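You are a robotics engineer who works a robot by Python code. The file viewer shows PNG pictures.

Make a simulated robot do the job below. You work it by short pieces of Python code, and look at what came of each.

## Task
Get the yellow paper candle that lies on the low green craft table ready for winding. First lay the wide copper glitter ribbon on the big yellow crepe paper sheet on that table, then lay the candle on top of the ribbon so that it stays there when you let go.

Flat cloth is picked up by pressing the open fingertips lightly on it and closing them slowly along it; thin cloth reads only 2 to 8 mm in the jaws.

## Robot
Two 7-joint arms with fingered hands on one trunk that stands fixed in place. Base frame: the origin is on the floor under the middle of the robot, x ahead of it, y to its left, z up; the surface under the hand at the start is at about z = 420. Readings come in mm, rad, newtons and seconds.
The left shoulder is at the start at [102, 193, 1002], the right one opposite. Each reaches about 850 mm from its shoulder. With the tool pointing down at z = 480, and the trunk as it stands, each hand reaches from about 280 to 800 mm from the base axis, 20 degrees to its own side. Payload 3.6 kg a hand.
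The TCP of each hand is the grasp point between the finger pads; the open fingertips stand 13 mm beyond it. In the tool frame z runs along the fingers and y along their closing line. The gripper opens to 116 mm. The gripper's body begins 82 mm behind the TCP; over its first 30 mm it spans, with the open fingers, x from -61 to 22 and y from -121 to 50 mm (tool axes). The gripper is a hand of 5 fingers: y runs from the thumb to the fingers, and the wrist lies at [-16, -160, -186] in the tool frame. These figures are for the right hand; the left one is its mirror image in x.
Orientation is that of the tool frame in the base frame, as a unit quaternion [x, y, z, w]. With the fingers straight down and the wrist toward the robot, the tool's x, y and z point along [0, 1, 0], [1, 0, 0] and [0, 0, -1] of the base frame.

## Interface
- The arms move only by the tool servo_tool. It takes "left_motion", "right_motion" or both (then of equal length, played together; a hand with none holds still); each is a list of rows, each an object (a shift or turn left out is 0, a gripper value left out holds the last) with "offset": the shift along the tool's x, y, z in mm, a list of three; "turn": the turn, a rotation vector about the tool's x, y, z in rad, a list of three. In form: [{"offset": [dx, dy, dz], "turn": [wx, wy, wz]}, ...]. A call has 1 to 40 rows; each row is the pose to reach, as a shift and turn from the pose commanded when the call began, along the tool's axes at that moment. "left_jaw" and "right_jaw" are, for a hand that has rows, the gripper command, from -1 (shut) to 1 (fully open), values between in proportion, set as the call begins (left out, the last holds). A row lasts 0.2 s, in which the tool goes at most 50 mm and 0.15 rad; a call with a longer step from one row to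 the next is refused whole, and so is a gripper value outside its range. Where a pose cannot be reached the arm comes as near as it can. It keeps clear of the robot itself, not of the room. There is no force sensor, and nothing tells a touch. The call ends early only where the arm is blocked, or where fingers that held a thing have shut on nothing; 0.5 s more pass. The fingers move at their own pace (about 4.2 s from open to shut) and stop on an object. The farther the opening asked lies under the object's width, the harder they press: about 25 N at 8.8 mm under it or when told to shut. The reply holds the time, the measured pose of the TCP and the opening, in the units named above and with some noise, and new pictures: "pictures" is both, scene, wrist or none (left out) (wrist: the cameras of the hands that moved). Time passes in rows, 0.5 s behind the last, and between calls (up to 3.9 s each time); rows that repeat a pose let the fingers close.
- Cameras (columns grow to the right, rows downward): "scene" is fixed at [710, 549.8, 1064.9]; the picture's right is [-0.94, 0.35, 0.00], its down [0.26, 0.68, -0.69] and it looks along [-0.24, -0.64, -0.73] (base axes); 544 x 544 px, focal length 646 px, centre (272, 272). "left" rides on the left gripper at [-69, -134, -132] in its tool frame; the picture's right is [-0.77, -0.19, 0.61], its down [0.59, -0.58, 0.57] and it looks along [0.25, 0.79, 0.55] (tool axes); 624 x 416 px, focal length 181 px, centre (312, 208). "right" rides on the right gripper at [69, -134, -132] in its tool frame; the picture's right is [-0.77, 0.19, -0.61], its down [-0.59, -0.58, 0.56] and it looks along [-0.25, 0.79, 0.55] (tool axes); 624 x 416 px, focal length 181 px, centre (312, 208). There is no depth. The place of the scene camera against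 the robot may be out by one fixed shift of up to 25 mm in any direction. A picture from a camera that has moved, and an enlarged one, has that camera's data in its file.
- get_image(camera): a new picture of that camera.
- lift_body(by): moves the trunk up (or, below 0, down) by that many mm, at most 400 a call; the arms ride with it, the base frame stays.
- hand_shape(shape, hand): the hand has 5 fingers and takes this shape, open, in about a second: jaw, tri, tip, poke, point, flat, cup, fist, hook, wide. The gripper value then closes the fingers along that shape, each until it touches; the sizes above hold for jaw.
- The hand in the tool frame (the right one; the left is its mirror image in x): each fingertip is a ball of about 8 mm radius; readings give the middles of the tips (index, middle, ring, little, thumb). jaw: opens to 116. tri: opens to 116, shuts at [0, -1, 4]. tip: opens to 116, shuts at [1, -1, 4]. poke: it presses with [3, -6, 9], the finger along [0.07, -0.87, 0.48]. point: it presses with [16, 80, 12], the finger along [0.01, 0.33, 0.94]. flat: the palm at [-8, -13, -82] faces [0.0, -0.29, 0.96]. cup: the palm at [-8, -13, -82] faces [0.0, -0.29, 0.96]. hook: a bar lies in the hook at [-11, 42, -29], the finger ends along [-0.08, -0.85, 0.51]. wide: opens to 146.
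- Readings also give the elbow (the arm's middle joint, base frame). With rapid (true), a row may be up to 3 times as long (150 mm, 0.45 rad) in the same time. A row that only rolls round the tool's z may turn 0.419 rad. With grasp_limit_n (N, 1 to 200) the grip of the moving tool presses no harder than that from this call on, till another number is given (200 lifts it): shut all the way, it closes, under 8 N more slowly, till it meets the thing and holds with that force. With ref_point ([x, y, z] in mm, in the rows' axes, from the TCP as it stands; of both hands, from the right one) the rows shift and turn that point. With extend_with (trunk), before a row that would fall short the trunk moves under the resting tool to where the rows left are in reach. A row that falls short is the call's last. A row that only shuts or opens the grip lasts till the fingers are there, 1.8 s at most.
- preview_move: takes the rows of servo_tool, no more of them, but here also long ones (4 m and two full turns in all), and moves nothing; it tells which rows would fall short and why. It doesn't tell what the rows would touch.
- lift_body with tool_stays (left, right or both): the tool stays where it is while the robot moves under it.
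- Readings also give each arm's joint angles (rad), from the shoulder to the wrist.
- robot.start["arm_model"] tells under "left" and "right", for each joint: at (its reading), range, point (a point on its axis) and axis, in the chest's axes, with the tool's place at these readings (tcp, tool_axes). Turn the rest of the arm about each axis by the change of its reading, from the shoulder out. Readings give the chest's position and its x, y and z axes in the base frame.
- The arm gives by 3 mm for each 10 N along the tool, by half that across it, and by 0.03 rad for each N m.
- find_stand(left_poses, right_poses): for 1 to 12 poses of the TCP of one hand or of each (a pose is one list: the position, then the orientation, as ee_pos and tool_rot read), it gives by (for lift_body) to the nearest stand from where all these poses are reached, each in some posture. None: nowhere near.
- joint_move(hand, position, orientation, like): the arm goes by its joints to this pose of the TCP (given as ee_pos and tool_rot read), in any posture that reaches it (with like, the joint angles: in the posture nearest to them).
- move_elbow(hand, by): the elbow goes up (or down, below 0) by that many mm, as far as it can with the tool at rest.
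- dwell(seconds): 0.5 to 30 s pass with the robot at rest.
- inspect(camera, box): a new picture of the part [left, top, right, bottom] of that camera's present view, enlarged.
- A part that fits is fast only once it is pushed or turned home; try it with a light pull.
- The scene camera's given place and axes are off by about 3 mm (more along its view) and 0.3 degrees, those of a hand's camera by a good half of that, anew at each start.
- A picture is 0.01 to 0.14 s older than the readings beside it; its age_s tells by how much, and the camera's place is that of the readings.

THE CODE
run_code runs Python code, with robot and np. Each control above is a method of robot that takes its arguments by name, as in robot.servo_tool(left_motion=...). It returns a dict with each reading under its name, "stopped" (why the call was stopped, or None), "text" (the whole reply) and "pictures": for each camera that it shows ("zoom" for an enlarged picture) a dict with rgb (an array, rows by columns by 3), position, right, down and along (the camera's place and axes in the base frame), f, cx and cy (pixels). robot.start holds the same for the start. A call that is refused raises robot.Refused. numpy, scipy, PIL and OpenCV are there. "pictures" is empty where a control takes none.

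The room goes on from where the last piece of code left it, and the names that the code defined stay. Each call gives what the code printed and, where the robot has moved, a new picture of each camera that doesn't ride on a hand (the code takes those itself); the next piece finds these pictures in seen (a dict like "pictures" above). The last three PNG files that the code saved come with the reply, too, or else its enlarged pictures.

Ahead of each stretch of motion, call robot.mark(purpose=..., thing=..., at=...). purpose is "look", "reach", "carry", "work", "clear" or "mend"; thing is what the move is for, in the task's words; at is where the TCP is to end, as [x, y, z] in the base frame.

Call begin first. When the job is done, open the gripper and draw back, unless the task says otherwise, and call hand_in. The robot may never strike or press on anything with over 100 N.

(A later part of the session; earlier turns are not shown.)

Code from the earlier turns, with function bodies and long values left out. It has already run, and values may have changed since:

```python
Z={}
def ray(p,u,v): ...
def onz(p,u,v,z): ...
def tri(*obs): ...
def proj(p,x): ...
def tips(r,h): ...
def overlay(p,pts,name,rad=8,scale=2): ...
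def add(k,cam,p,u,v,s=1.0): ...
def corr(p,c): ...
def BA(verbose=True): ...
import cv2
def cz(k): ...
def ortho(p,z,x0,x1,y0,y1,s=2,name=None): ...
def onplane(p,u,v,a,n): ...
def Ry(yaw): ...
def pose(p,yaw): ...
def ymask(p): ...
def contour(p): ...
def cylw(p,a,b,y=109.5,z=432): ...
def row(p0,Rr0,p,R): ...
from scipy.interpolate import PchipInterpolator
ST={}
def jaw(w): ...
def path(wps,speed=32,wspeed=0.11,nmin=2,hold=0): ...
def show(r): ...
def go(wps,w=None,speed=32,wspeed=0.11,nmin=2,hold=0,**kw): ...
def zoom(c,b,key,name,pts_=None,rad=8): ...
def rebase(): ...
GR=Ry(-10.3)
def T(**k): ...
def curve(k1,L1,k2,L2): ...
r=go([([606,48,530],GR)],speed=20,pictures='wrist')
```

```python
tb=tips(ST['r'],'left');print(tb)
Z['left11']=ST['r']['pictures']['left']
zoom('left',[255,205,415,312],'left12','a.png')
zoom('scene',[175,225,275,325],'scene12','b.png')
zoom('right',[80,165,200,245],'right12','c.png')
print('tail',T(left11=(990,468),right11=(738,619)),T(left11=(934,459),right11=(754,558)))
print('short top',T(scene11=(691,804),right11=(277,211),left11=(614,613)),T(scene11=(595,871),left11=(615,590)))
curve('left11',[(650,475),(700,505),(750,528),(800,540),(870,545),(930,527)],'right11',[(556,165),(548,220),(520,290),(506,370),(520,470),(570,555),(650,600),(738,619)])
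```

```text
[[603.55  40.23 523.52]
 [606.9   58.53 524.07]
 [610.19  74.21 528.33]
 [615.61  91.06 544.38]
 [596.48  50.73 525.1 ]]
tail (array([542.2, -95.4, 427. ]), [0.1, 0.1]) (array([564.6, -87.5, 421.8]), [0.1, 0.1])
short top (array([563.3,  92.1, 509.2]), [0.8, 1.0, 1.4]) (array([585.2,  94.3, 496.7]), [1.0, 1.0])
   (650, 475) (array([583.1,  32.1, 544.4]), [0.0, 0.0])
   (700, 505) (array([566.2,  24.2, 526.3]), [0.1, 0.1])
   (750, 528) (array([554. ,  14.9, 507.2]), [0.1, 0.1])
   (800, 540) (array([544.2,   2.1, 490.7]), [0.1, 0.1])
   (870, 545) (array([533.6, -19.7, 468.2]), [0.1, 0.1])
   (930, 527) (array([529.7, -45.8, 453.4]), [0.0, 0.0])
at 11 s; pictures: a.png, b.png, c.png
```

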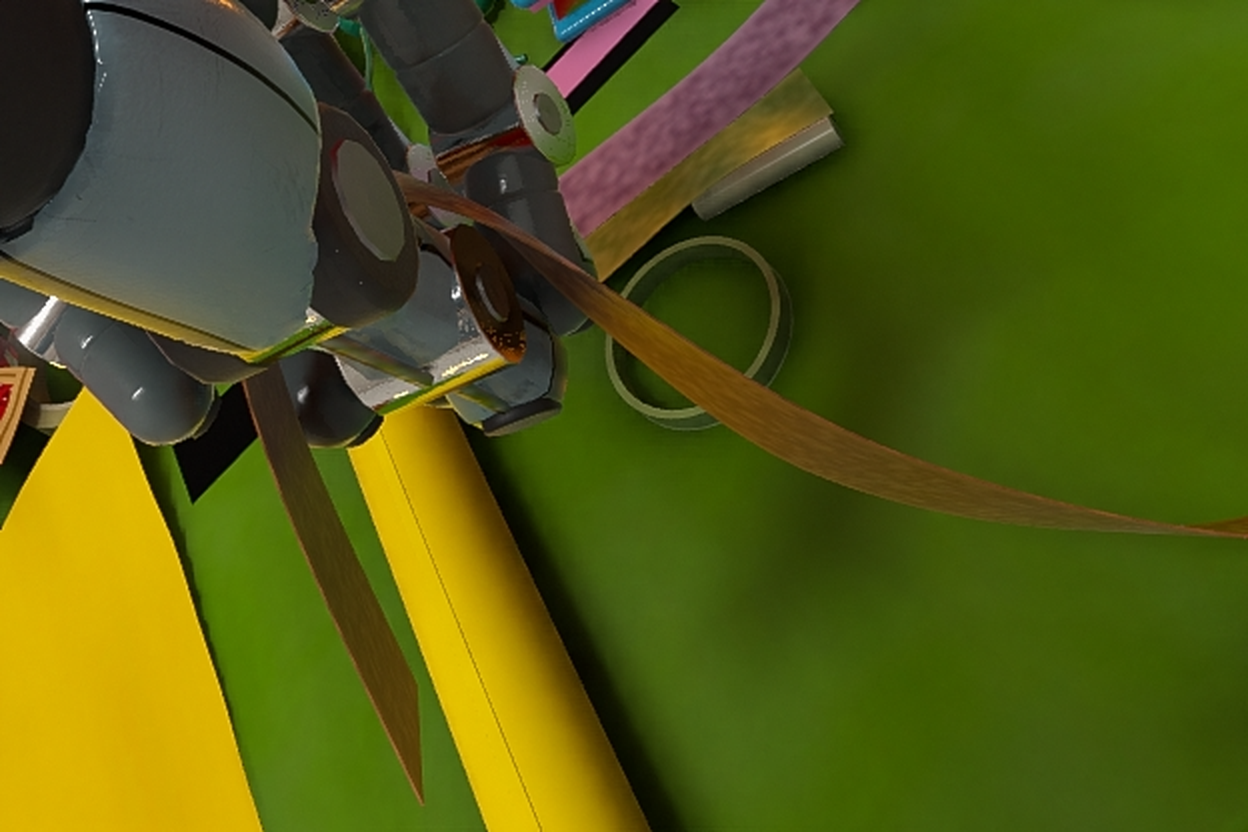

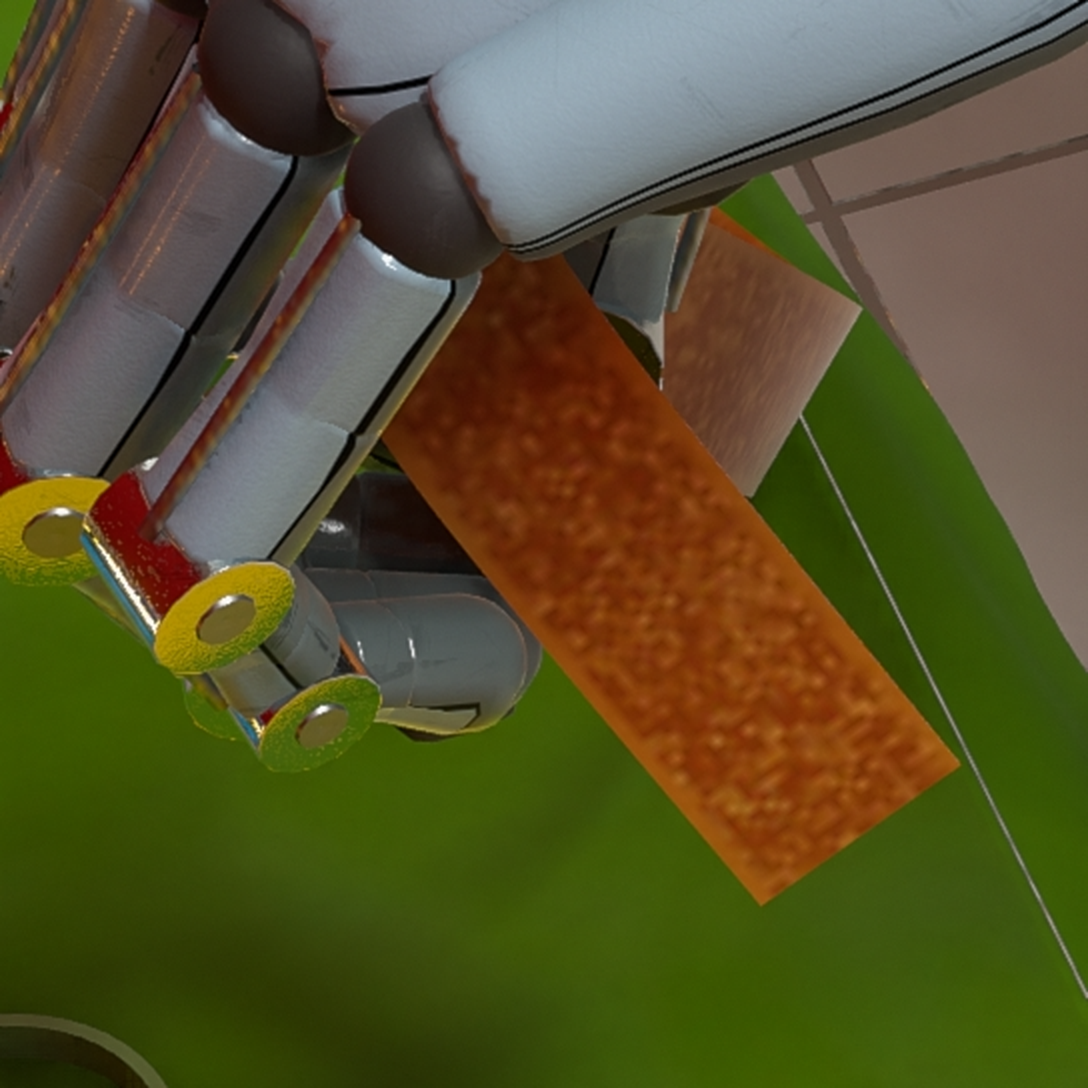

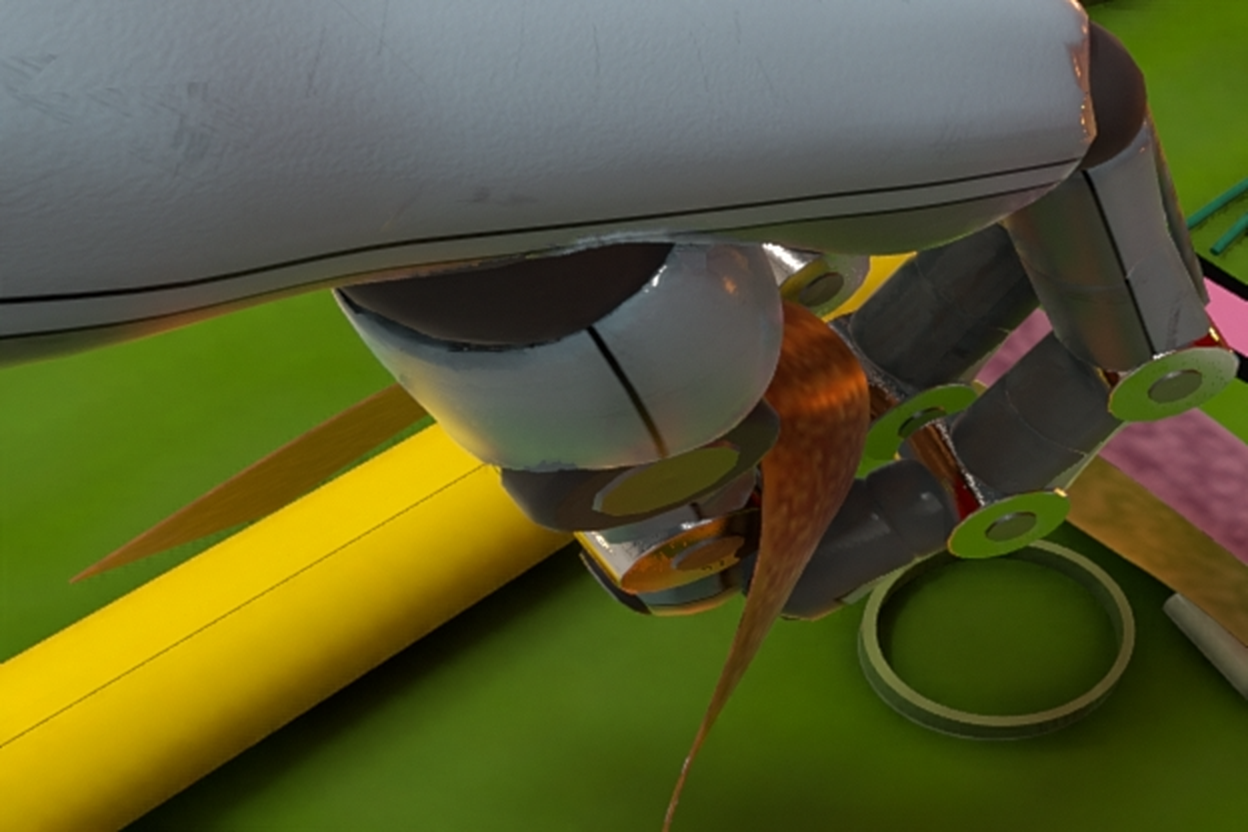

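```python
rebase()
wps=[([622,66,630],Ry(-10)),([650,115,675],Ry(10)),([760,212,665],Ry(70))]
rows=path(wps,speed=22,wspeed=0.1);print(len(rows))
print(robot.preview_move(left_motion=rows)['text'])
allp=wps+[([750,215,625],Ry(70)),([680,240,585],Ry(70)),([620,262,510],Ry(70)),([595,272,436],Ry(70))]
print(robot.preview_move(left_motion=[row(ST['p'],ST['R'],p,R) for p,R in allp])['text'])
```

```text
25
every row is in reach
left fingertips at the last pose, as now bent (base frame): [[768.0, 208.0, 661.0], [750.0, 215.0, 662.0], [735.0, 222.0, 666.0], [719.0, 229.0, 683.0], [757.0, 203.0, 663.0]]
every row is in reach
left fingertips at the last pose, as now bent (base frame): [[604.0, 269.0, 432.0], [586.0, 276.0, 433.0], [571.0, 283.0, 437.0], [555.0, 291.0, 454.0], [593.0, 264.0, 434.0]]
at 11 s; pictures: scene
```

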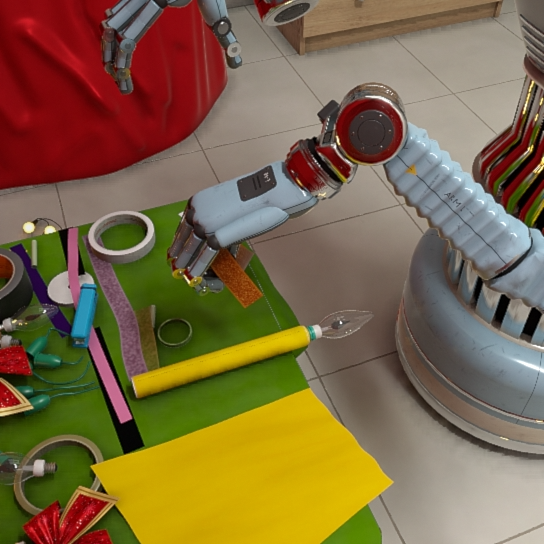

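```python
robot.mark(purpose='carry',thing='wide copper glitter ribbon',at=[595,272,436])
r=go([([622,64,630],Ry(-10)),([648,110,675],Ry(8)),([752,214,655],Ry(70))],speed=22,wspeed=0.1,pictures='wrist')
Z['left13']=r['pictures']['left'];overlay(Z['left13'],[],'a.png')
zoom('scene',[0,220,324,544],'scene13','b.png')
zoom('right',[0,30,300,230],'right13','c.png')
```

```text
t 16.3 stopped None pos [751.5, 213.6, 656.8] ypr [69.61 -0.29 -0.3 ] w 0.0
 tips [[-8.3, -0.1, 4.8], [10.3, 0.0, 4.2], [26.3, 0.5, -0.1], [43.8, 2.9, -16.2], [0.8, -8.9, 3.2]] q [1.428, 0.159, 0.024, 1.325, -0.752, -1.983, 1.068] elbow [446.5, 149.9, 693.4] chest [141.6, -0.7, 866.3]
at 16 s; pictures: scene, a.png, b.png, c.png
```

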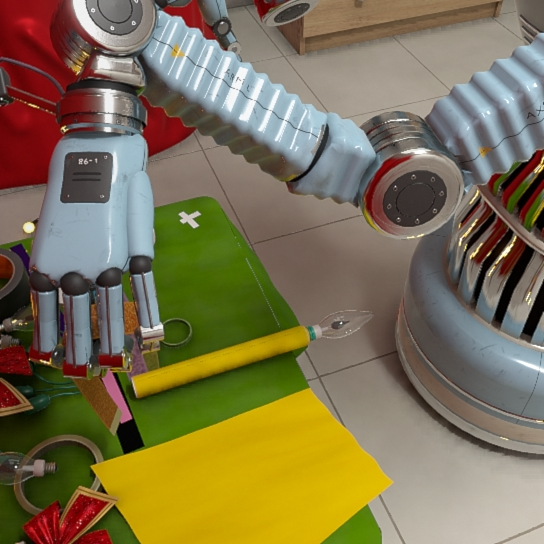

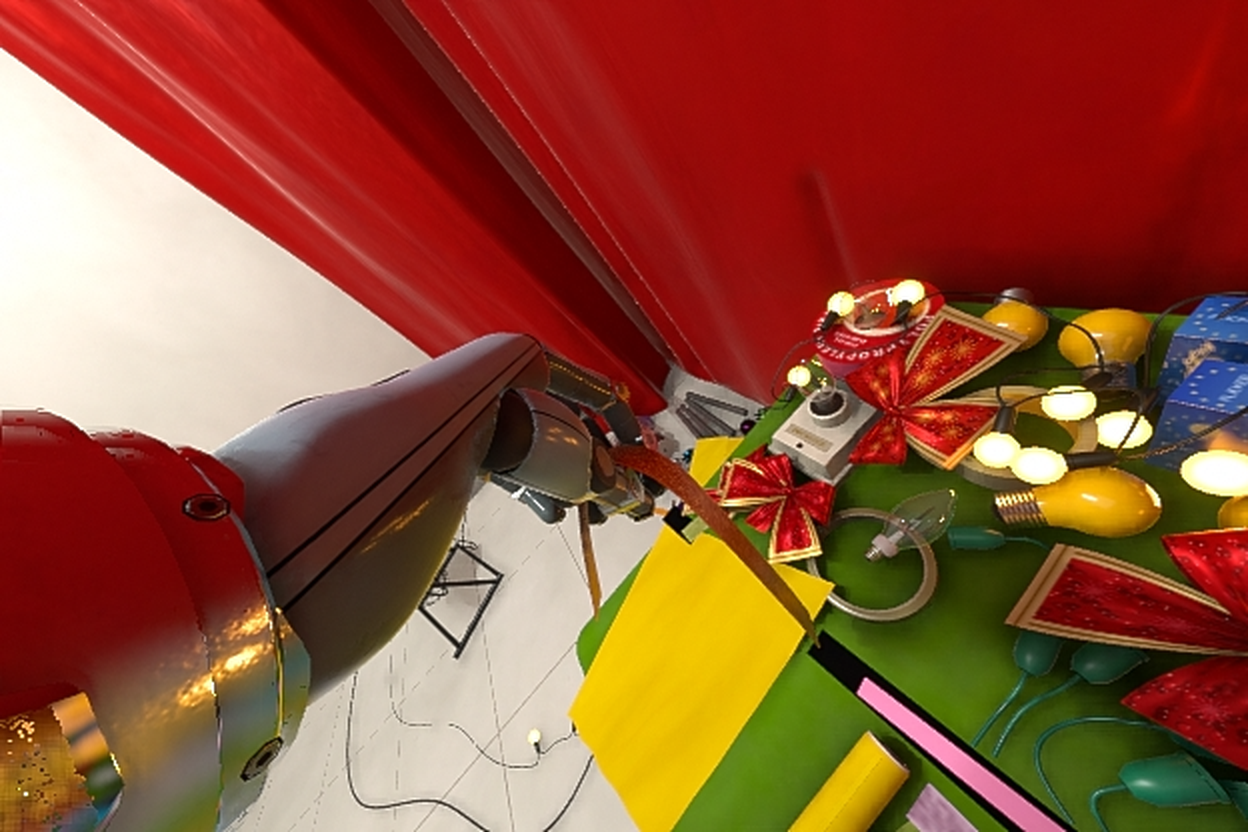

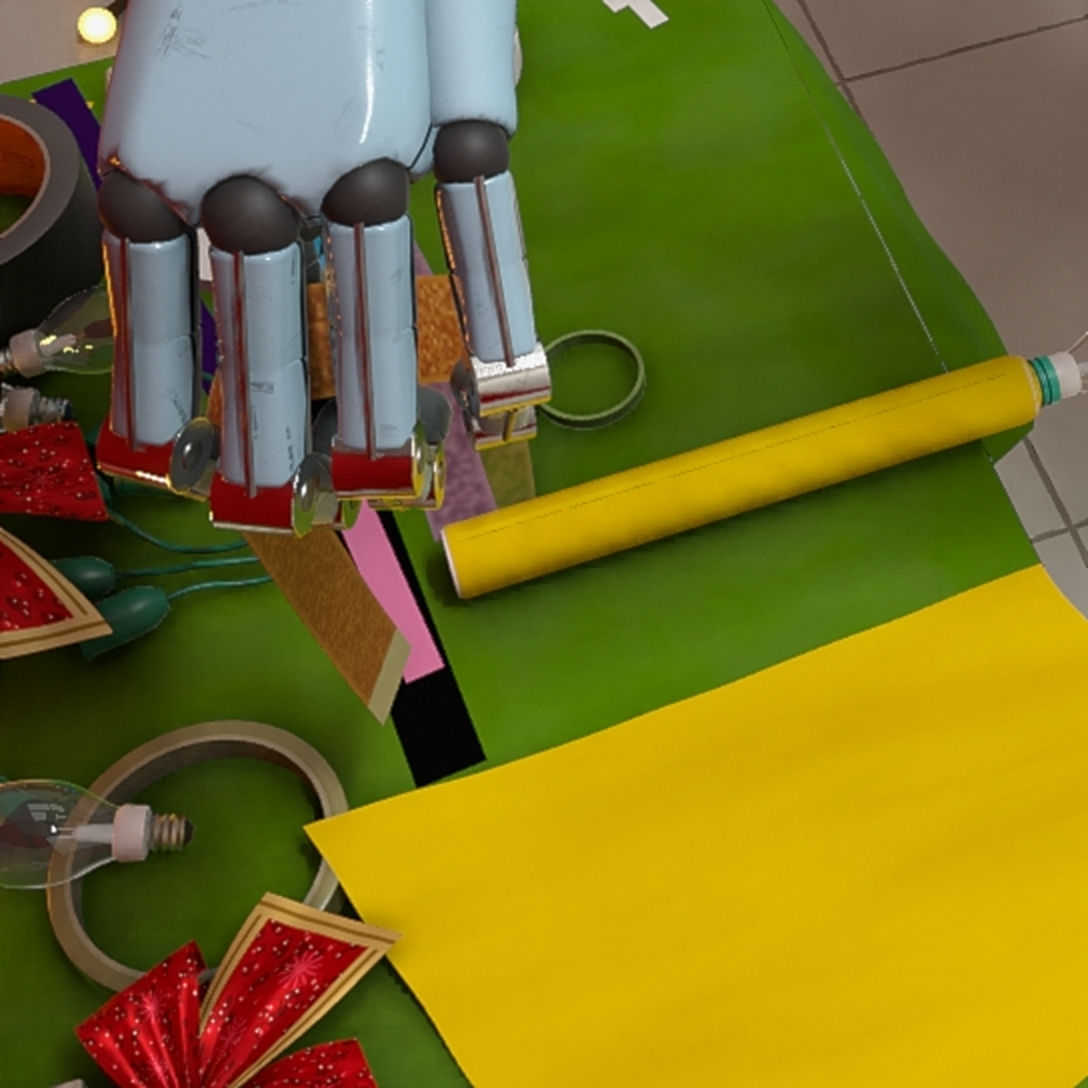

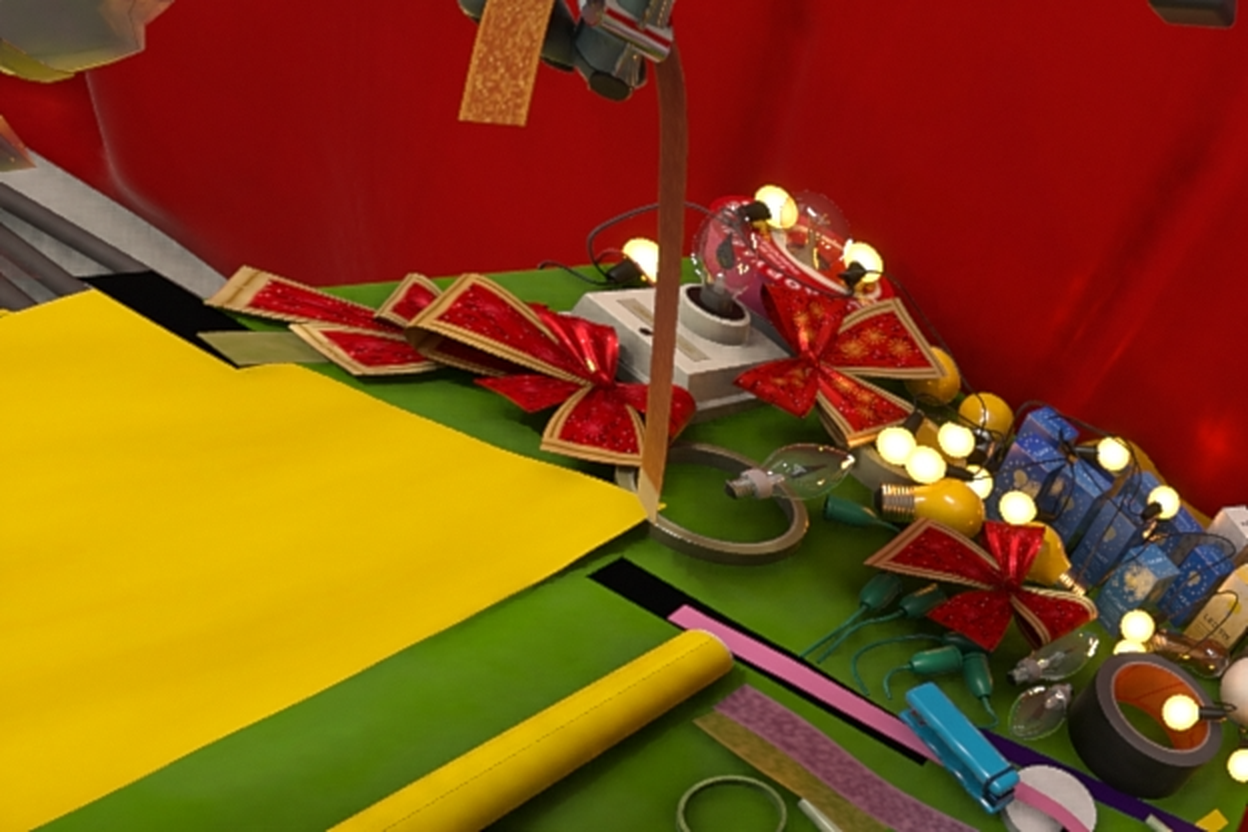

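```python
print('tip1',T(scene13=(410,646),right13=(655,524),left13=(817,647)))
print('tip2',T(scene13=(383,726),right13=(637,492)))
print('short',T(right13=(525,126),left13=(596,617)),T(right13=(459,120),left13=(600,590)))
zoom('left',[260,200,440,340],'left14','a.png')
zoom('right',[70,0,220,100],'right14','c.png')
```

```text
tip1 (array([747.4, 161. , 469. ]), [0.7, 1.7, 2.1])
tip2 (array([761.4, 181.4, 463.8]), [0.4, 0.4])
short (array([695.7, 180.5, 646.5]), [1.7, 1.7]) (array([697.4, 202.2, 631.8]), [1.9, 1.9])
at 16 s; pictures: a.png, c.png
```

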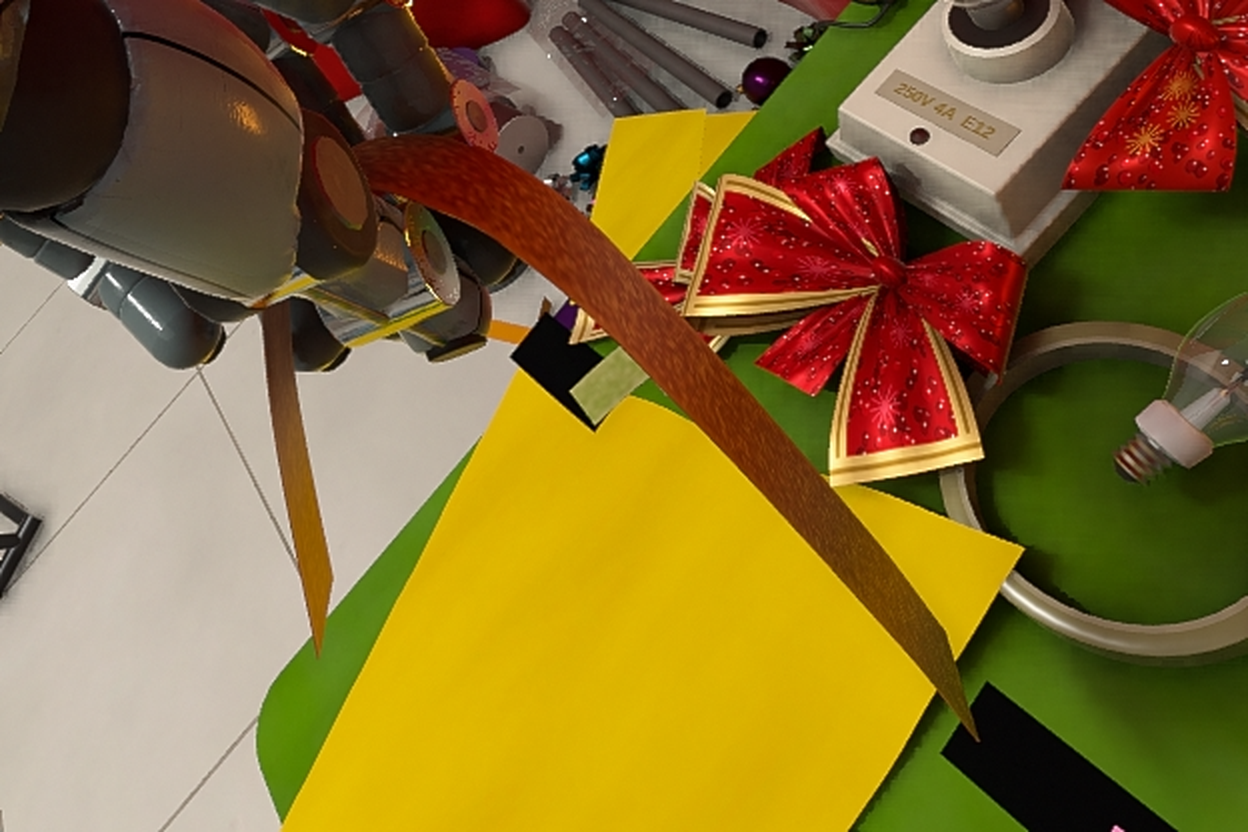

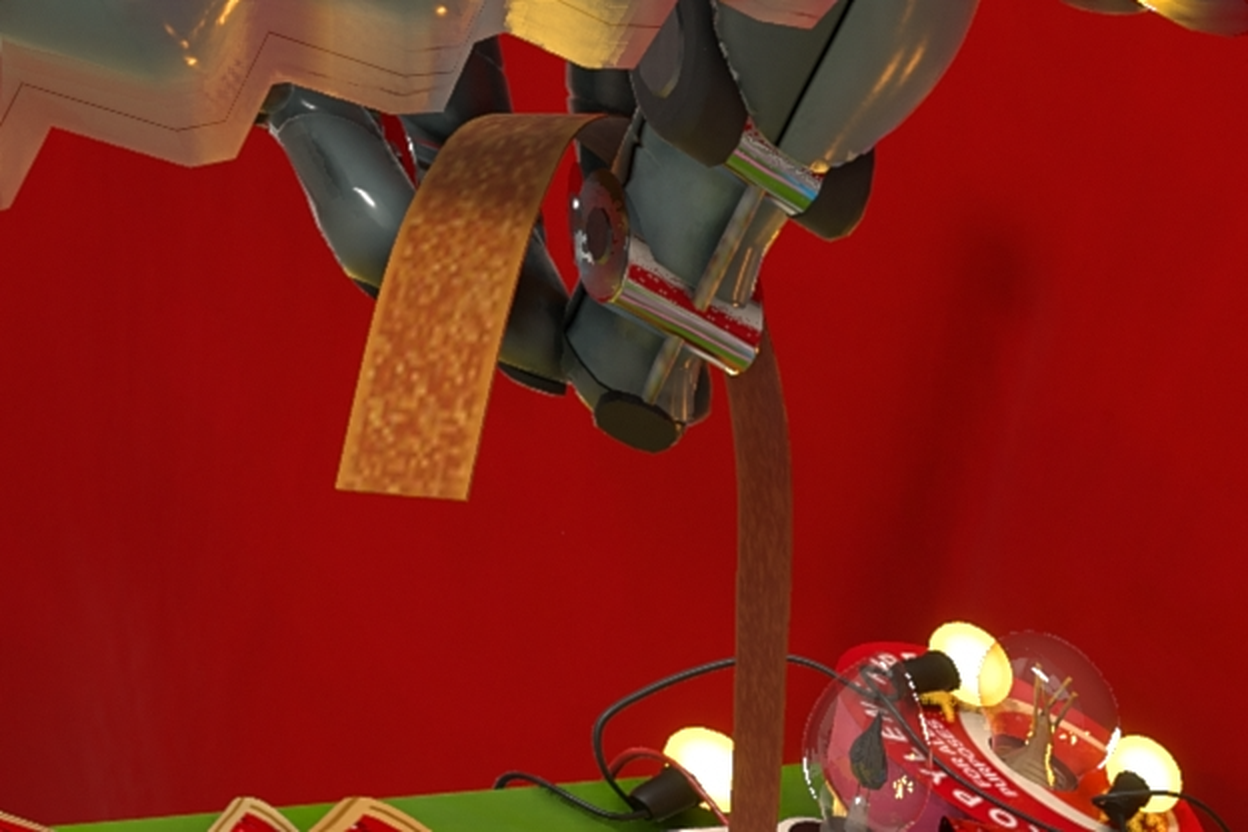

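```python
zoom('scene',[60,360,160,460],'scene15','b.png')
zoom('right',[100,110,220,190],'right15','c.png',[[747.4,161,469],[761.4,181.4,463.8]],2)
overlay(cz('scene15'),[[747.4,161,469],[761.4,181.4,463.8]],'b.png',2)
```

```text
at 16 s; pictures: c.png, b.png
```

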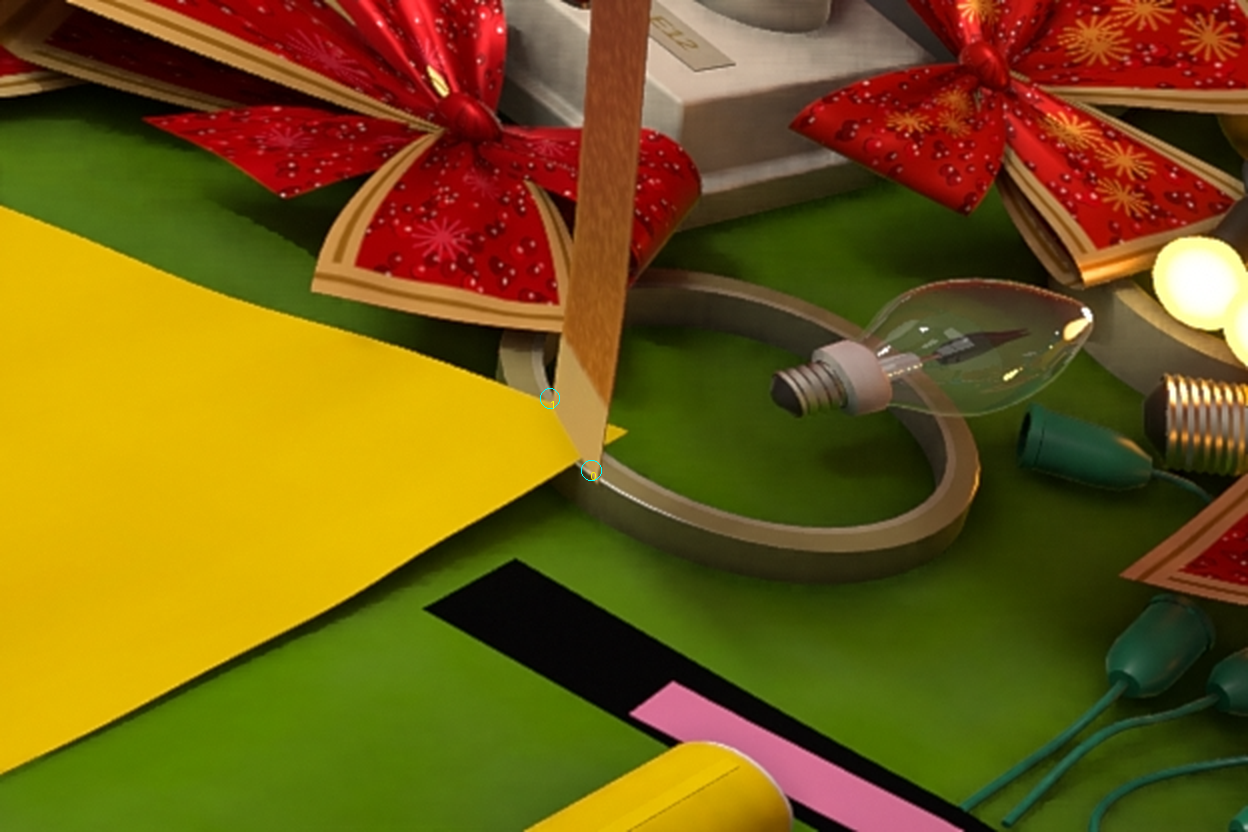

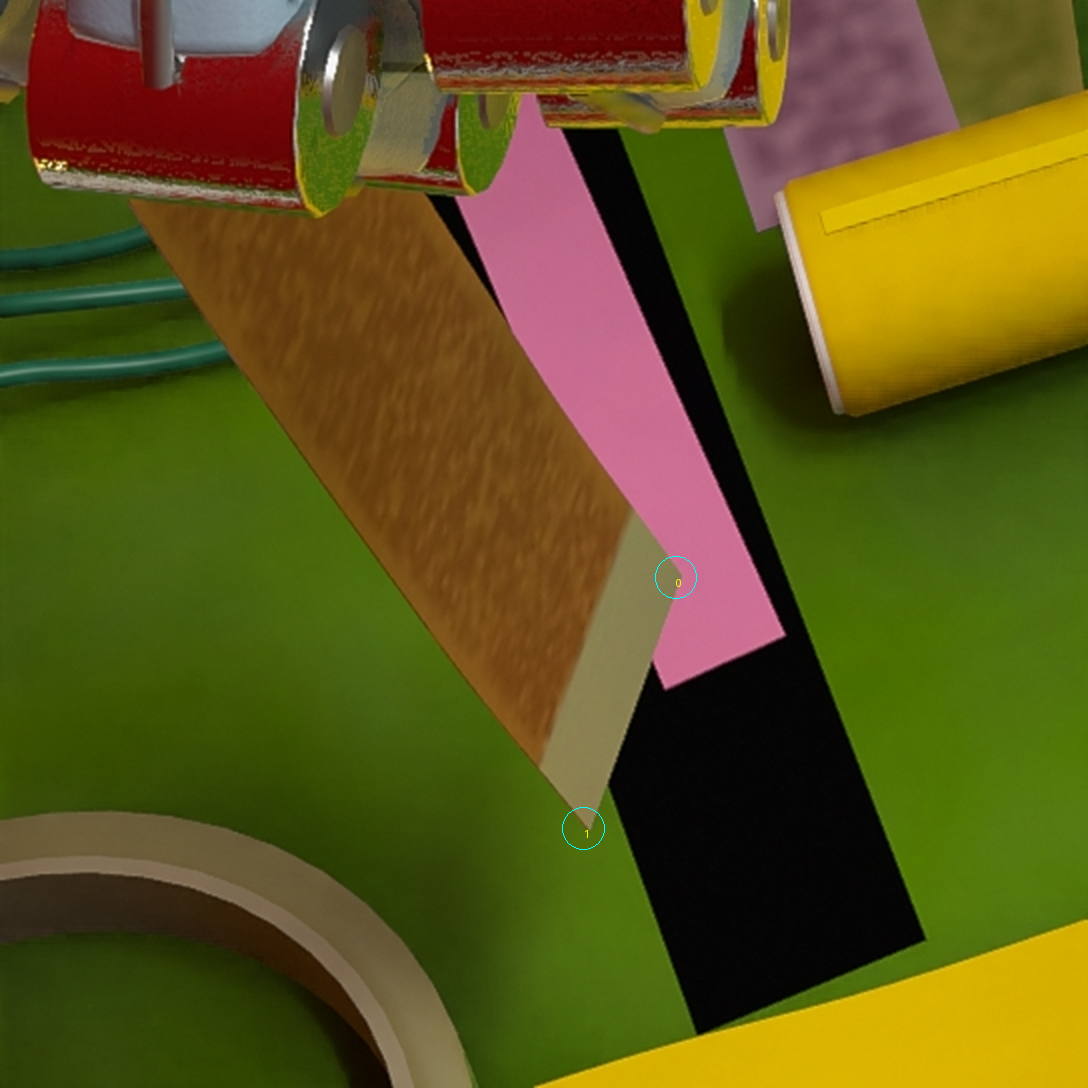

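```python
rebase()
wps=[([770,243,632],Ry(75)),([762,248,611],Ry(76)),([715,258,583],Ry(76)),([657,266,538],Ry(75)),([617,274,490],Ry(73))]
rows=path(wps,speed=16)
pv=robot.preview_move(left_motion=rows)['text'];print(len(rows),pv)
if pv.startswith('every'):
    robot.mark(purpose='carry',thing='wide copper glitter ribbon',at=[590,279,440])
    r=go(wps,speed=16,pictures='wrist')
    Z['left16']=r['pictures']['left'];overlay(Z['left16'],[],'a.png')
    zoom('scene',[70,214,400,544],'scene16','b.png')
    zoom('right',[0,50,240,210],'right16','c.png')
```

```text
21 every row is in reach
left fingertips at the last pose, as now bent (base frame): [[625.0, 271.0, 485.0], [607.0, 276.0, 486.0], [591.0, 282.0, 490.0], [575.0, 289.0, 507.0], [614.0, 265.0, 487.0]]
t 20.9 stopped None pos [616.9, 273.5, 489.4] ypr [73.45 -0.05  0.47] w 0.0
 tips [[-8.3, -0.1, 4.8], [10.3, 0.0, 4.2], [26.3, 0.5, -0.1], [43.8, 2.9, -16.2], [0.8, -8.9, 3.2]] q [0.817, 0.127, -0.026, 1.761, -0.778, -1.881, 1.187] elbow [296.2, 194.9, 569.1] chest [141.4, -0.7, 866.6]
at 21 s; pictures: scene, a.png, b.png, c.png
```

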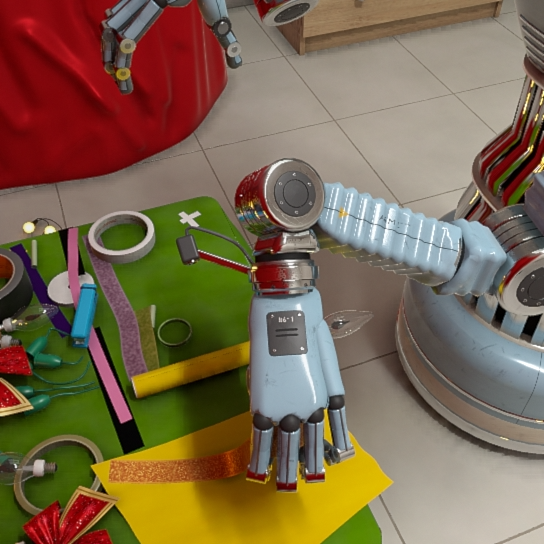

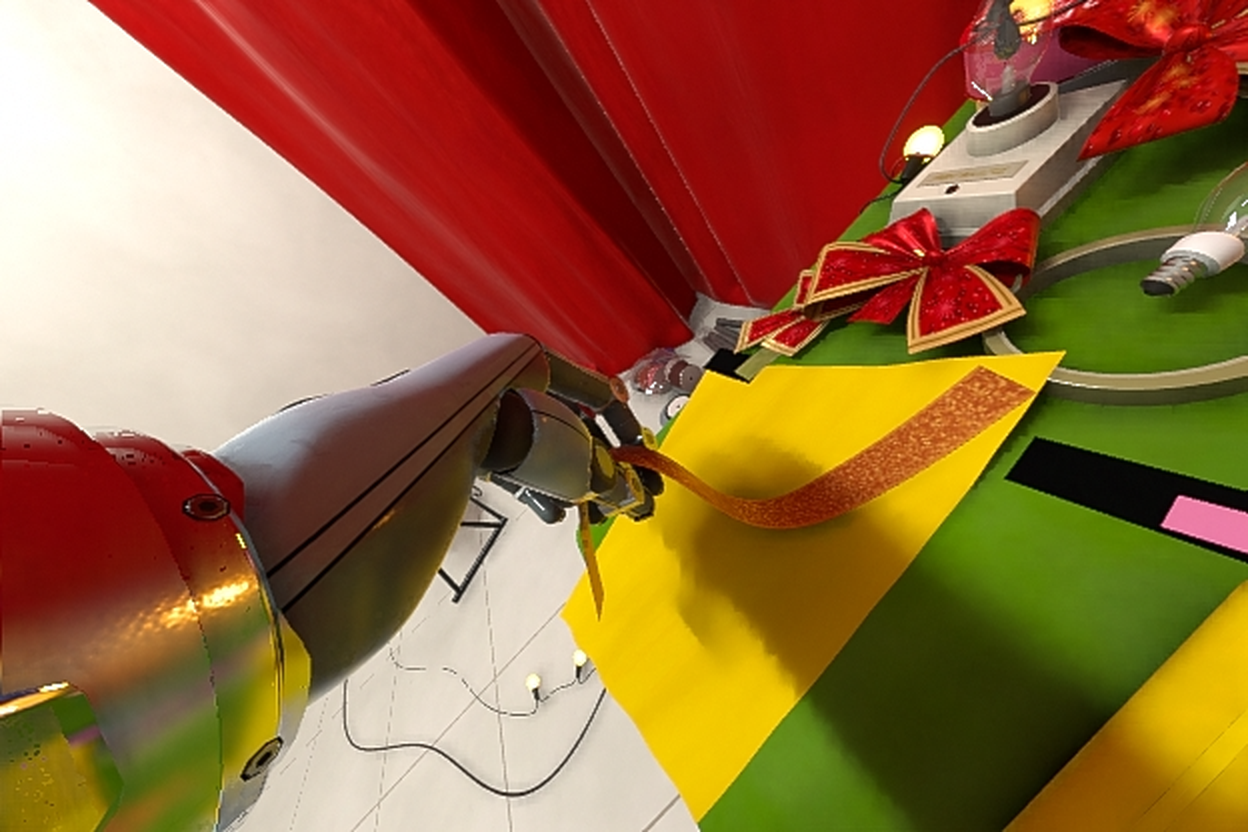

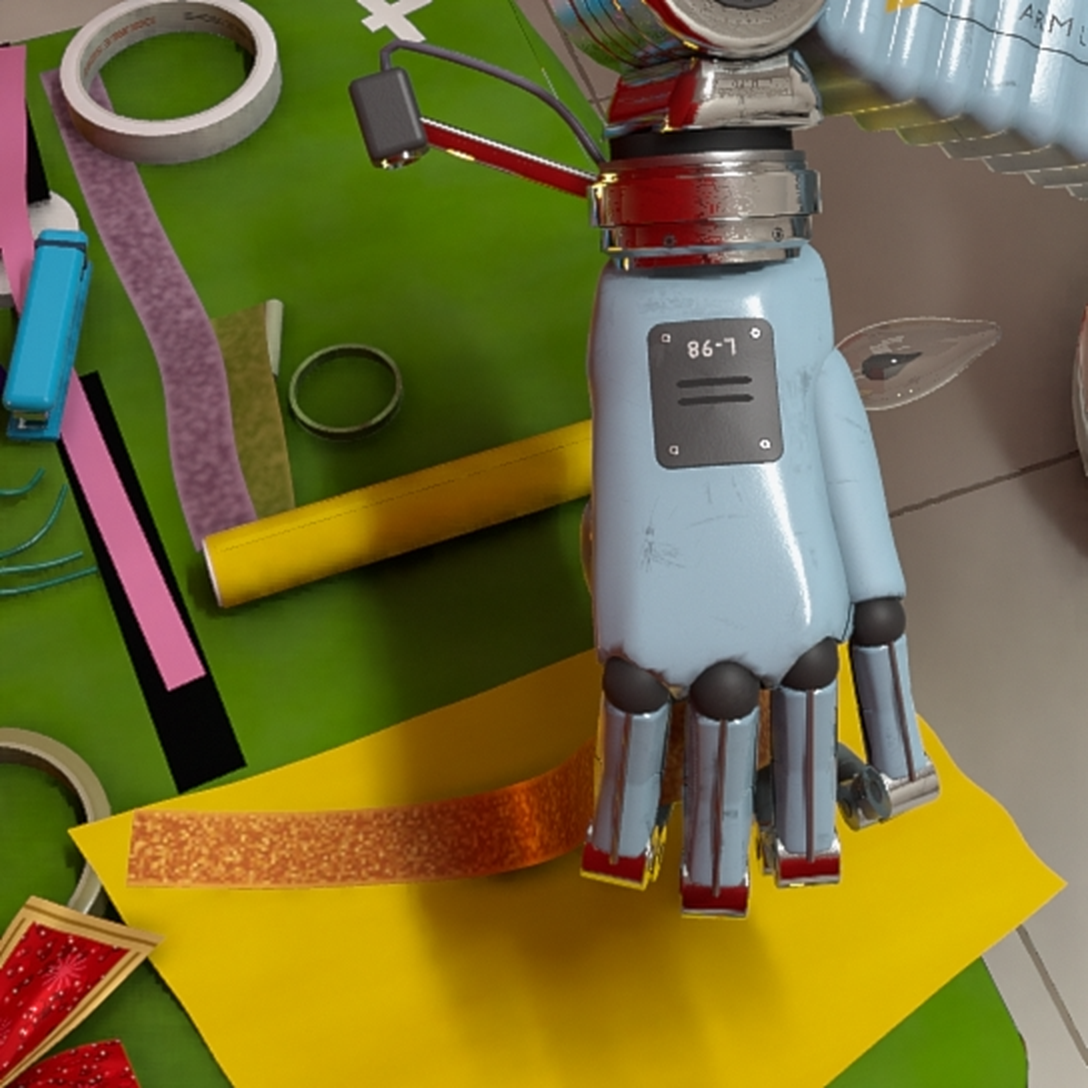

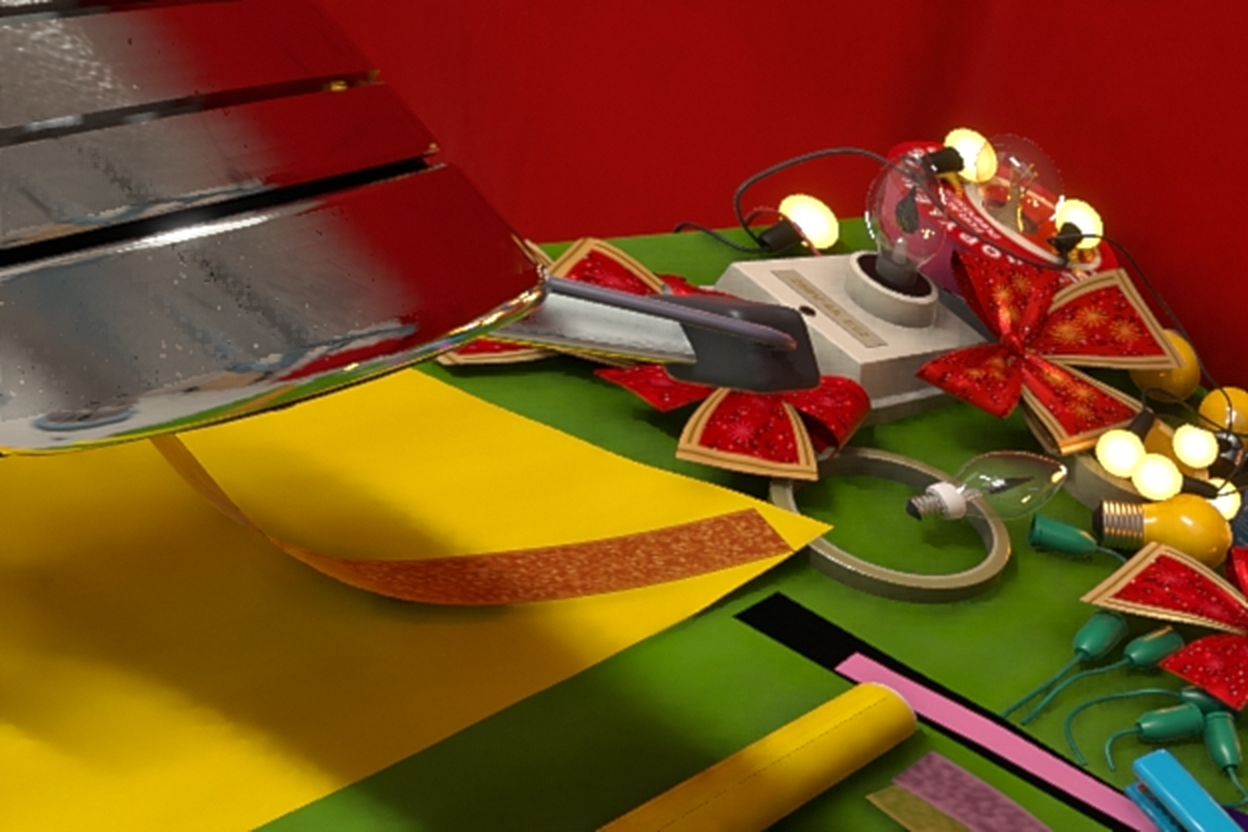

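```python
t1=T(scene16=(133,812),right16=(794,551),left16=(1035,393));t2=T(scene16=(126,885),right16=(754,508),left16=(980,365));print(t1,t2)
curve('scene16',[(250,815),(350,812),(430,802),(500,785),(560,762)],'left16',[(1035,393),(960,443),(880,494),(820,522),(775,529),(735,518),(690,490),(655,470)])
curve('scene16',[(250,888),(350,887),(430,882),(500,874),(560,858)],'left16',[(980,365),(900,425),(830,470),(785,495),(755,500),(720,491),(680,465)])
```

```text
(array([772.5, 188.5, 431.1]), [0.3, 1.0, 1.1]) (array([779.5, 212.4, 431.7]), [0.3, 1.0, 1.2])
   (250, 815) (array([737.6, 199.9, 426. ]), [0.0, 0.0])
   (350, 812) (array([706.9, 208.7, 422.7]), [0.0, 0.0])
   (430, 802) (array([681.7, 215.9, 425.1]), [0.0, 0.0])
   (500, 785) (array([659.6, 224.1, 436.1]), [0.1, 0.1])
   (560, 762) (array([642.7, 238.2, 464.4]), [0.0, 0.0])
   (250, 888) (array([743.4, 223.9, 425.2]), [0.1, 0.1])
   (350, 887) (array([713.4, 233.4, 421.9]), [0.1, 0.1])
   (430, 882) (array([689.2, 240.6, 421.6]), [0.1, 0.1])
   (500, 874) (array([668. , 248.1, 425.9]), [0.1, 0.1])
   (560, 858) (array([650.8, 259.6, 446.5]), [0.0, 0.0])
at 21 s; pictures: none, as the robot has not moved
```

```python
rebase()
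r=go([([599,276,463],Ry(72)),([590,277,439],Ry(71))],speed=16)
robot.mark(purpose='clear',thing='wide copper glitter ribbon',at=[590,277,439])
r=go([([590,277,439],Ry(71))],w=66,nmin=1,pictures='wrist')
zoom('left',[250,160,550,360],'left17','a.png')
zoom('scene',[70,214,400,544],'scene17','b.png')
```

```text
t 22.2 stopped None pos [590.5, 275.3, 439.3] ypr [71.   -0.02 -0.11] w 0.0
 tips [[-8.3, -0.1, 4.8], [10.3, 0.0, 4.2], [26.3, 0.5, -0.1], [43.8, 2.9, -16.2], [0.8, -8.9, 3.2]] q [0.665, 0.11, -0.052, 1.78, -0.764, -1.752, 1.257] elbow [250.7, 197.2, 554.4] chest [141.4, -0.6, 866.6]
t 23.2 stopped None pos [590.4, 275.4, 439.5] ypr [71.   -0.02 -0.11] w 66.8
 tips [[-9.2, 39.7, 3.8], [8.9, 39.5, 3.9], [28.4, 41.8, -1.0], [43.8, 44.1, -16.0], [-0.5, -41.9, 5.3]] q [0.667, 0.11, -0.052, 1.78, -0.764, -1.752, 1.255] elbow [250.7, 197.2, 554.4] chest [141.4, -0.6, 866.6]
at 23 s; pictures: scene, a.png, b.png
```

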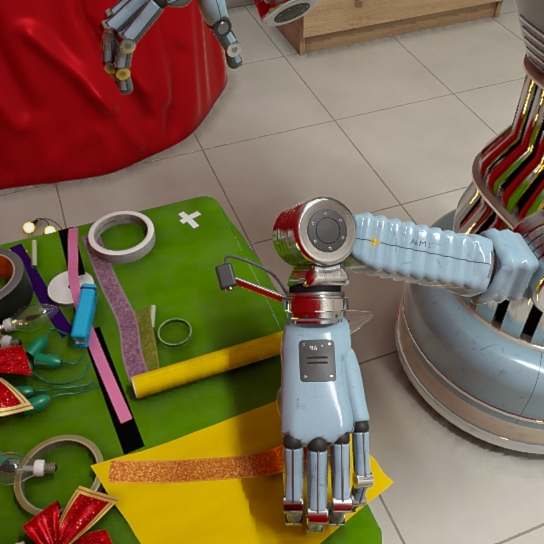

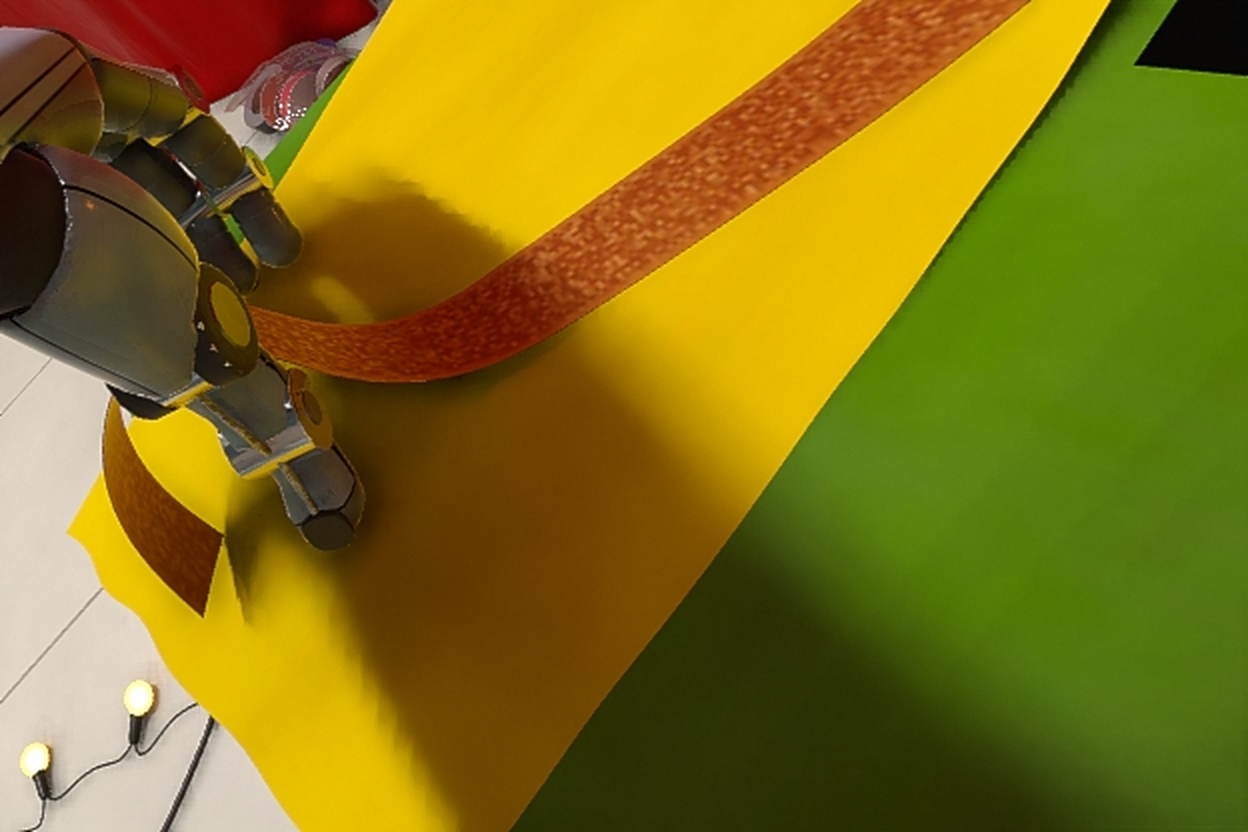

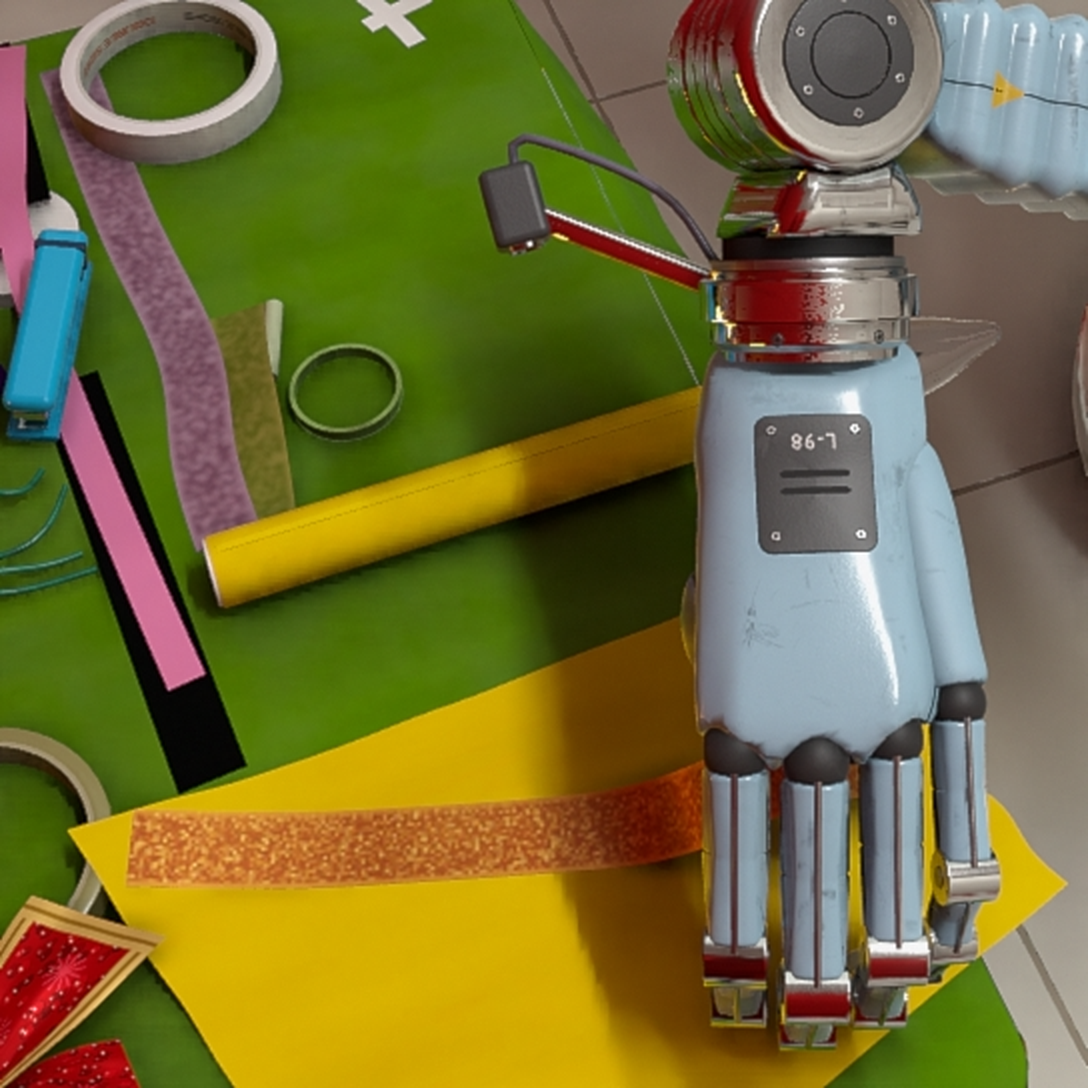

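```python
zoom('left',[250,190,400,320],'left18','a.png',tips(ST['r'],'left'))
zoom('scene',[250,394,400,544],'scene18','b.png')
print(onz(cz('left17'),224/2,535/2,421),onz(cz('left17'),204/2,617/2,432))
```

```text
[544.98 262.1  421.  ] [536.2  240.83 432.  ]
at 23 s; pictures: a.png, b.png
```

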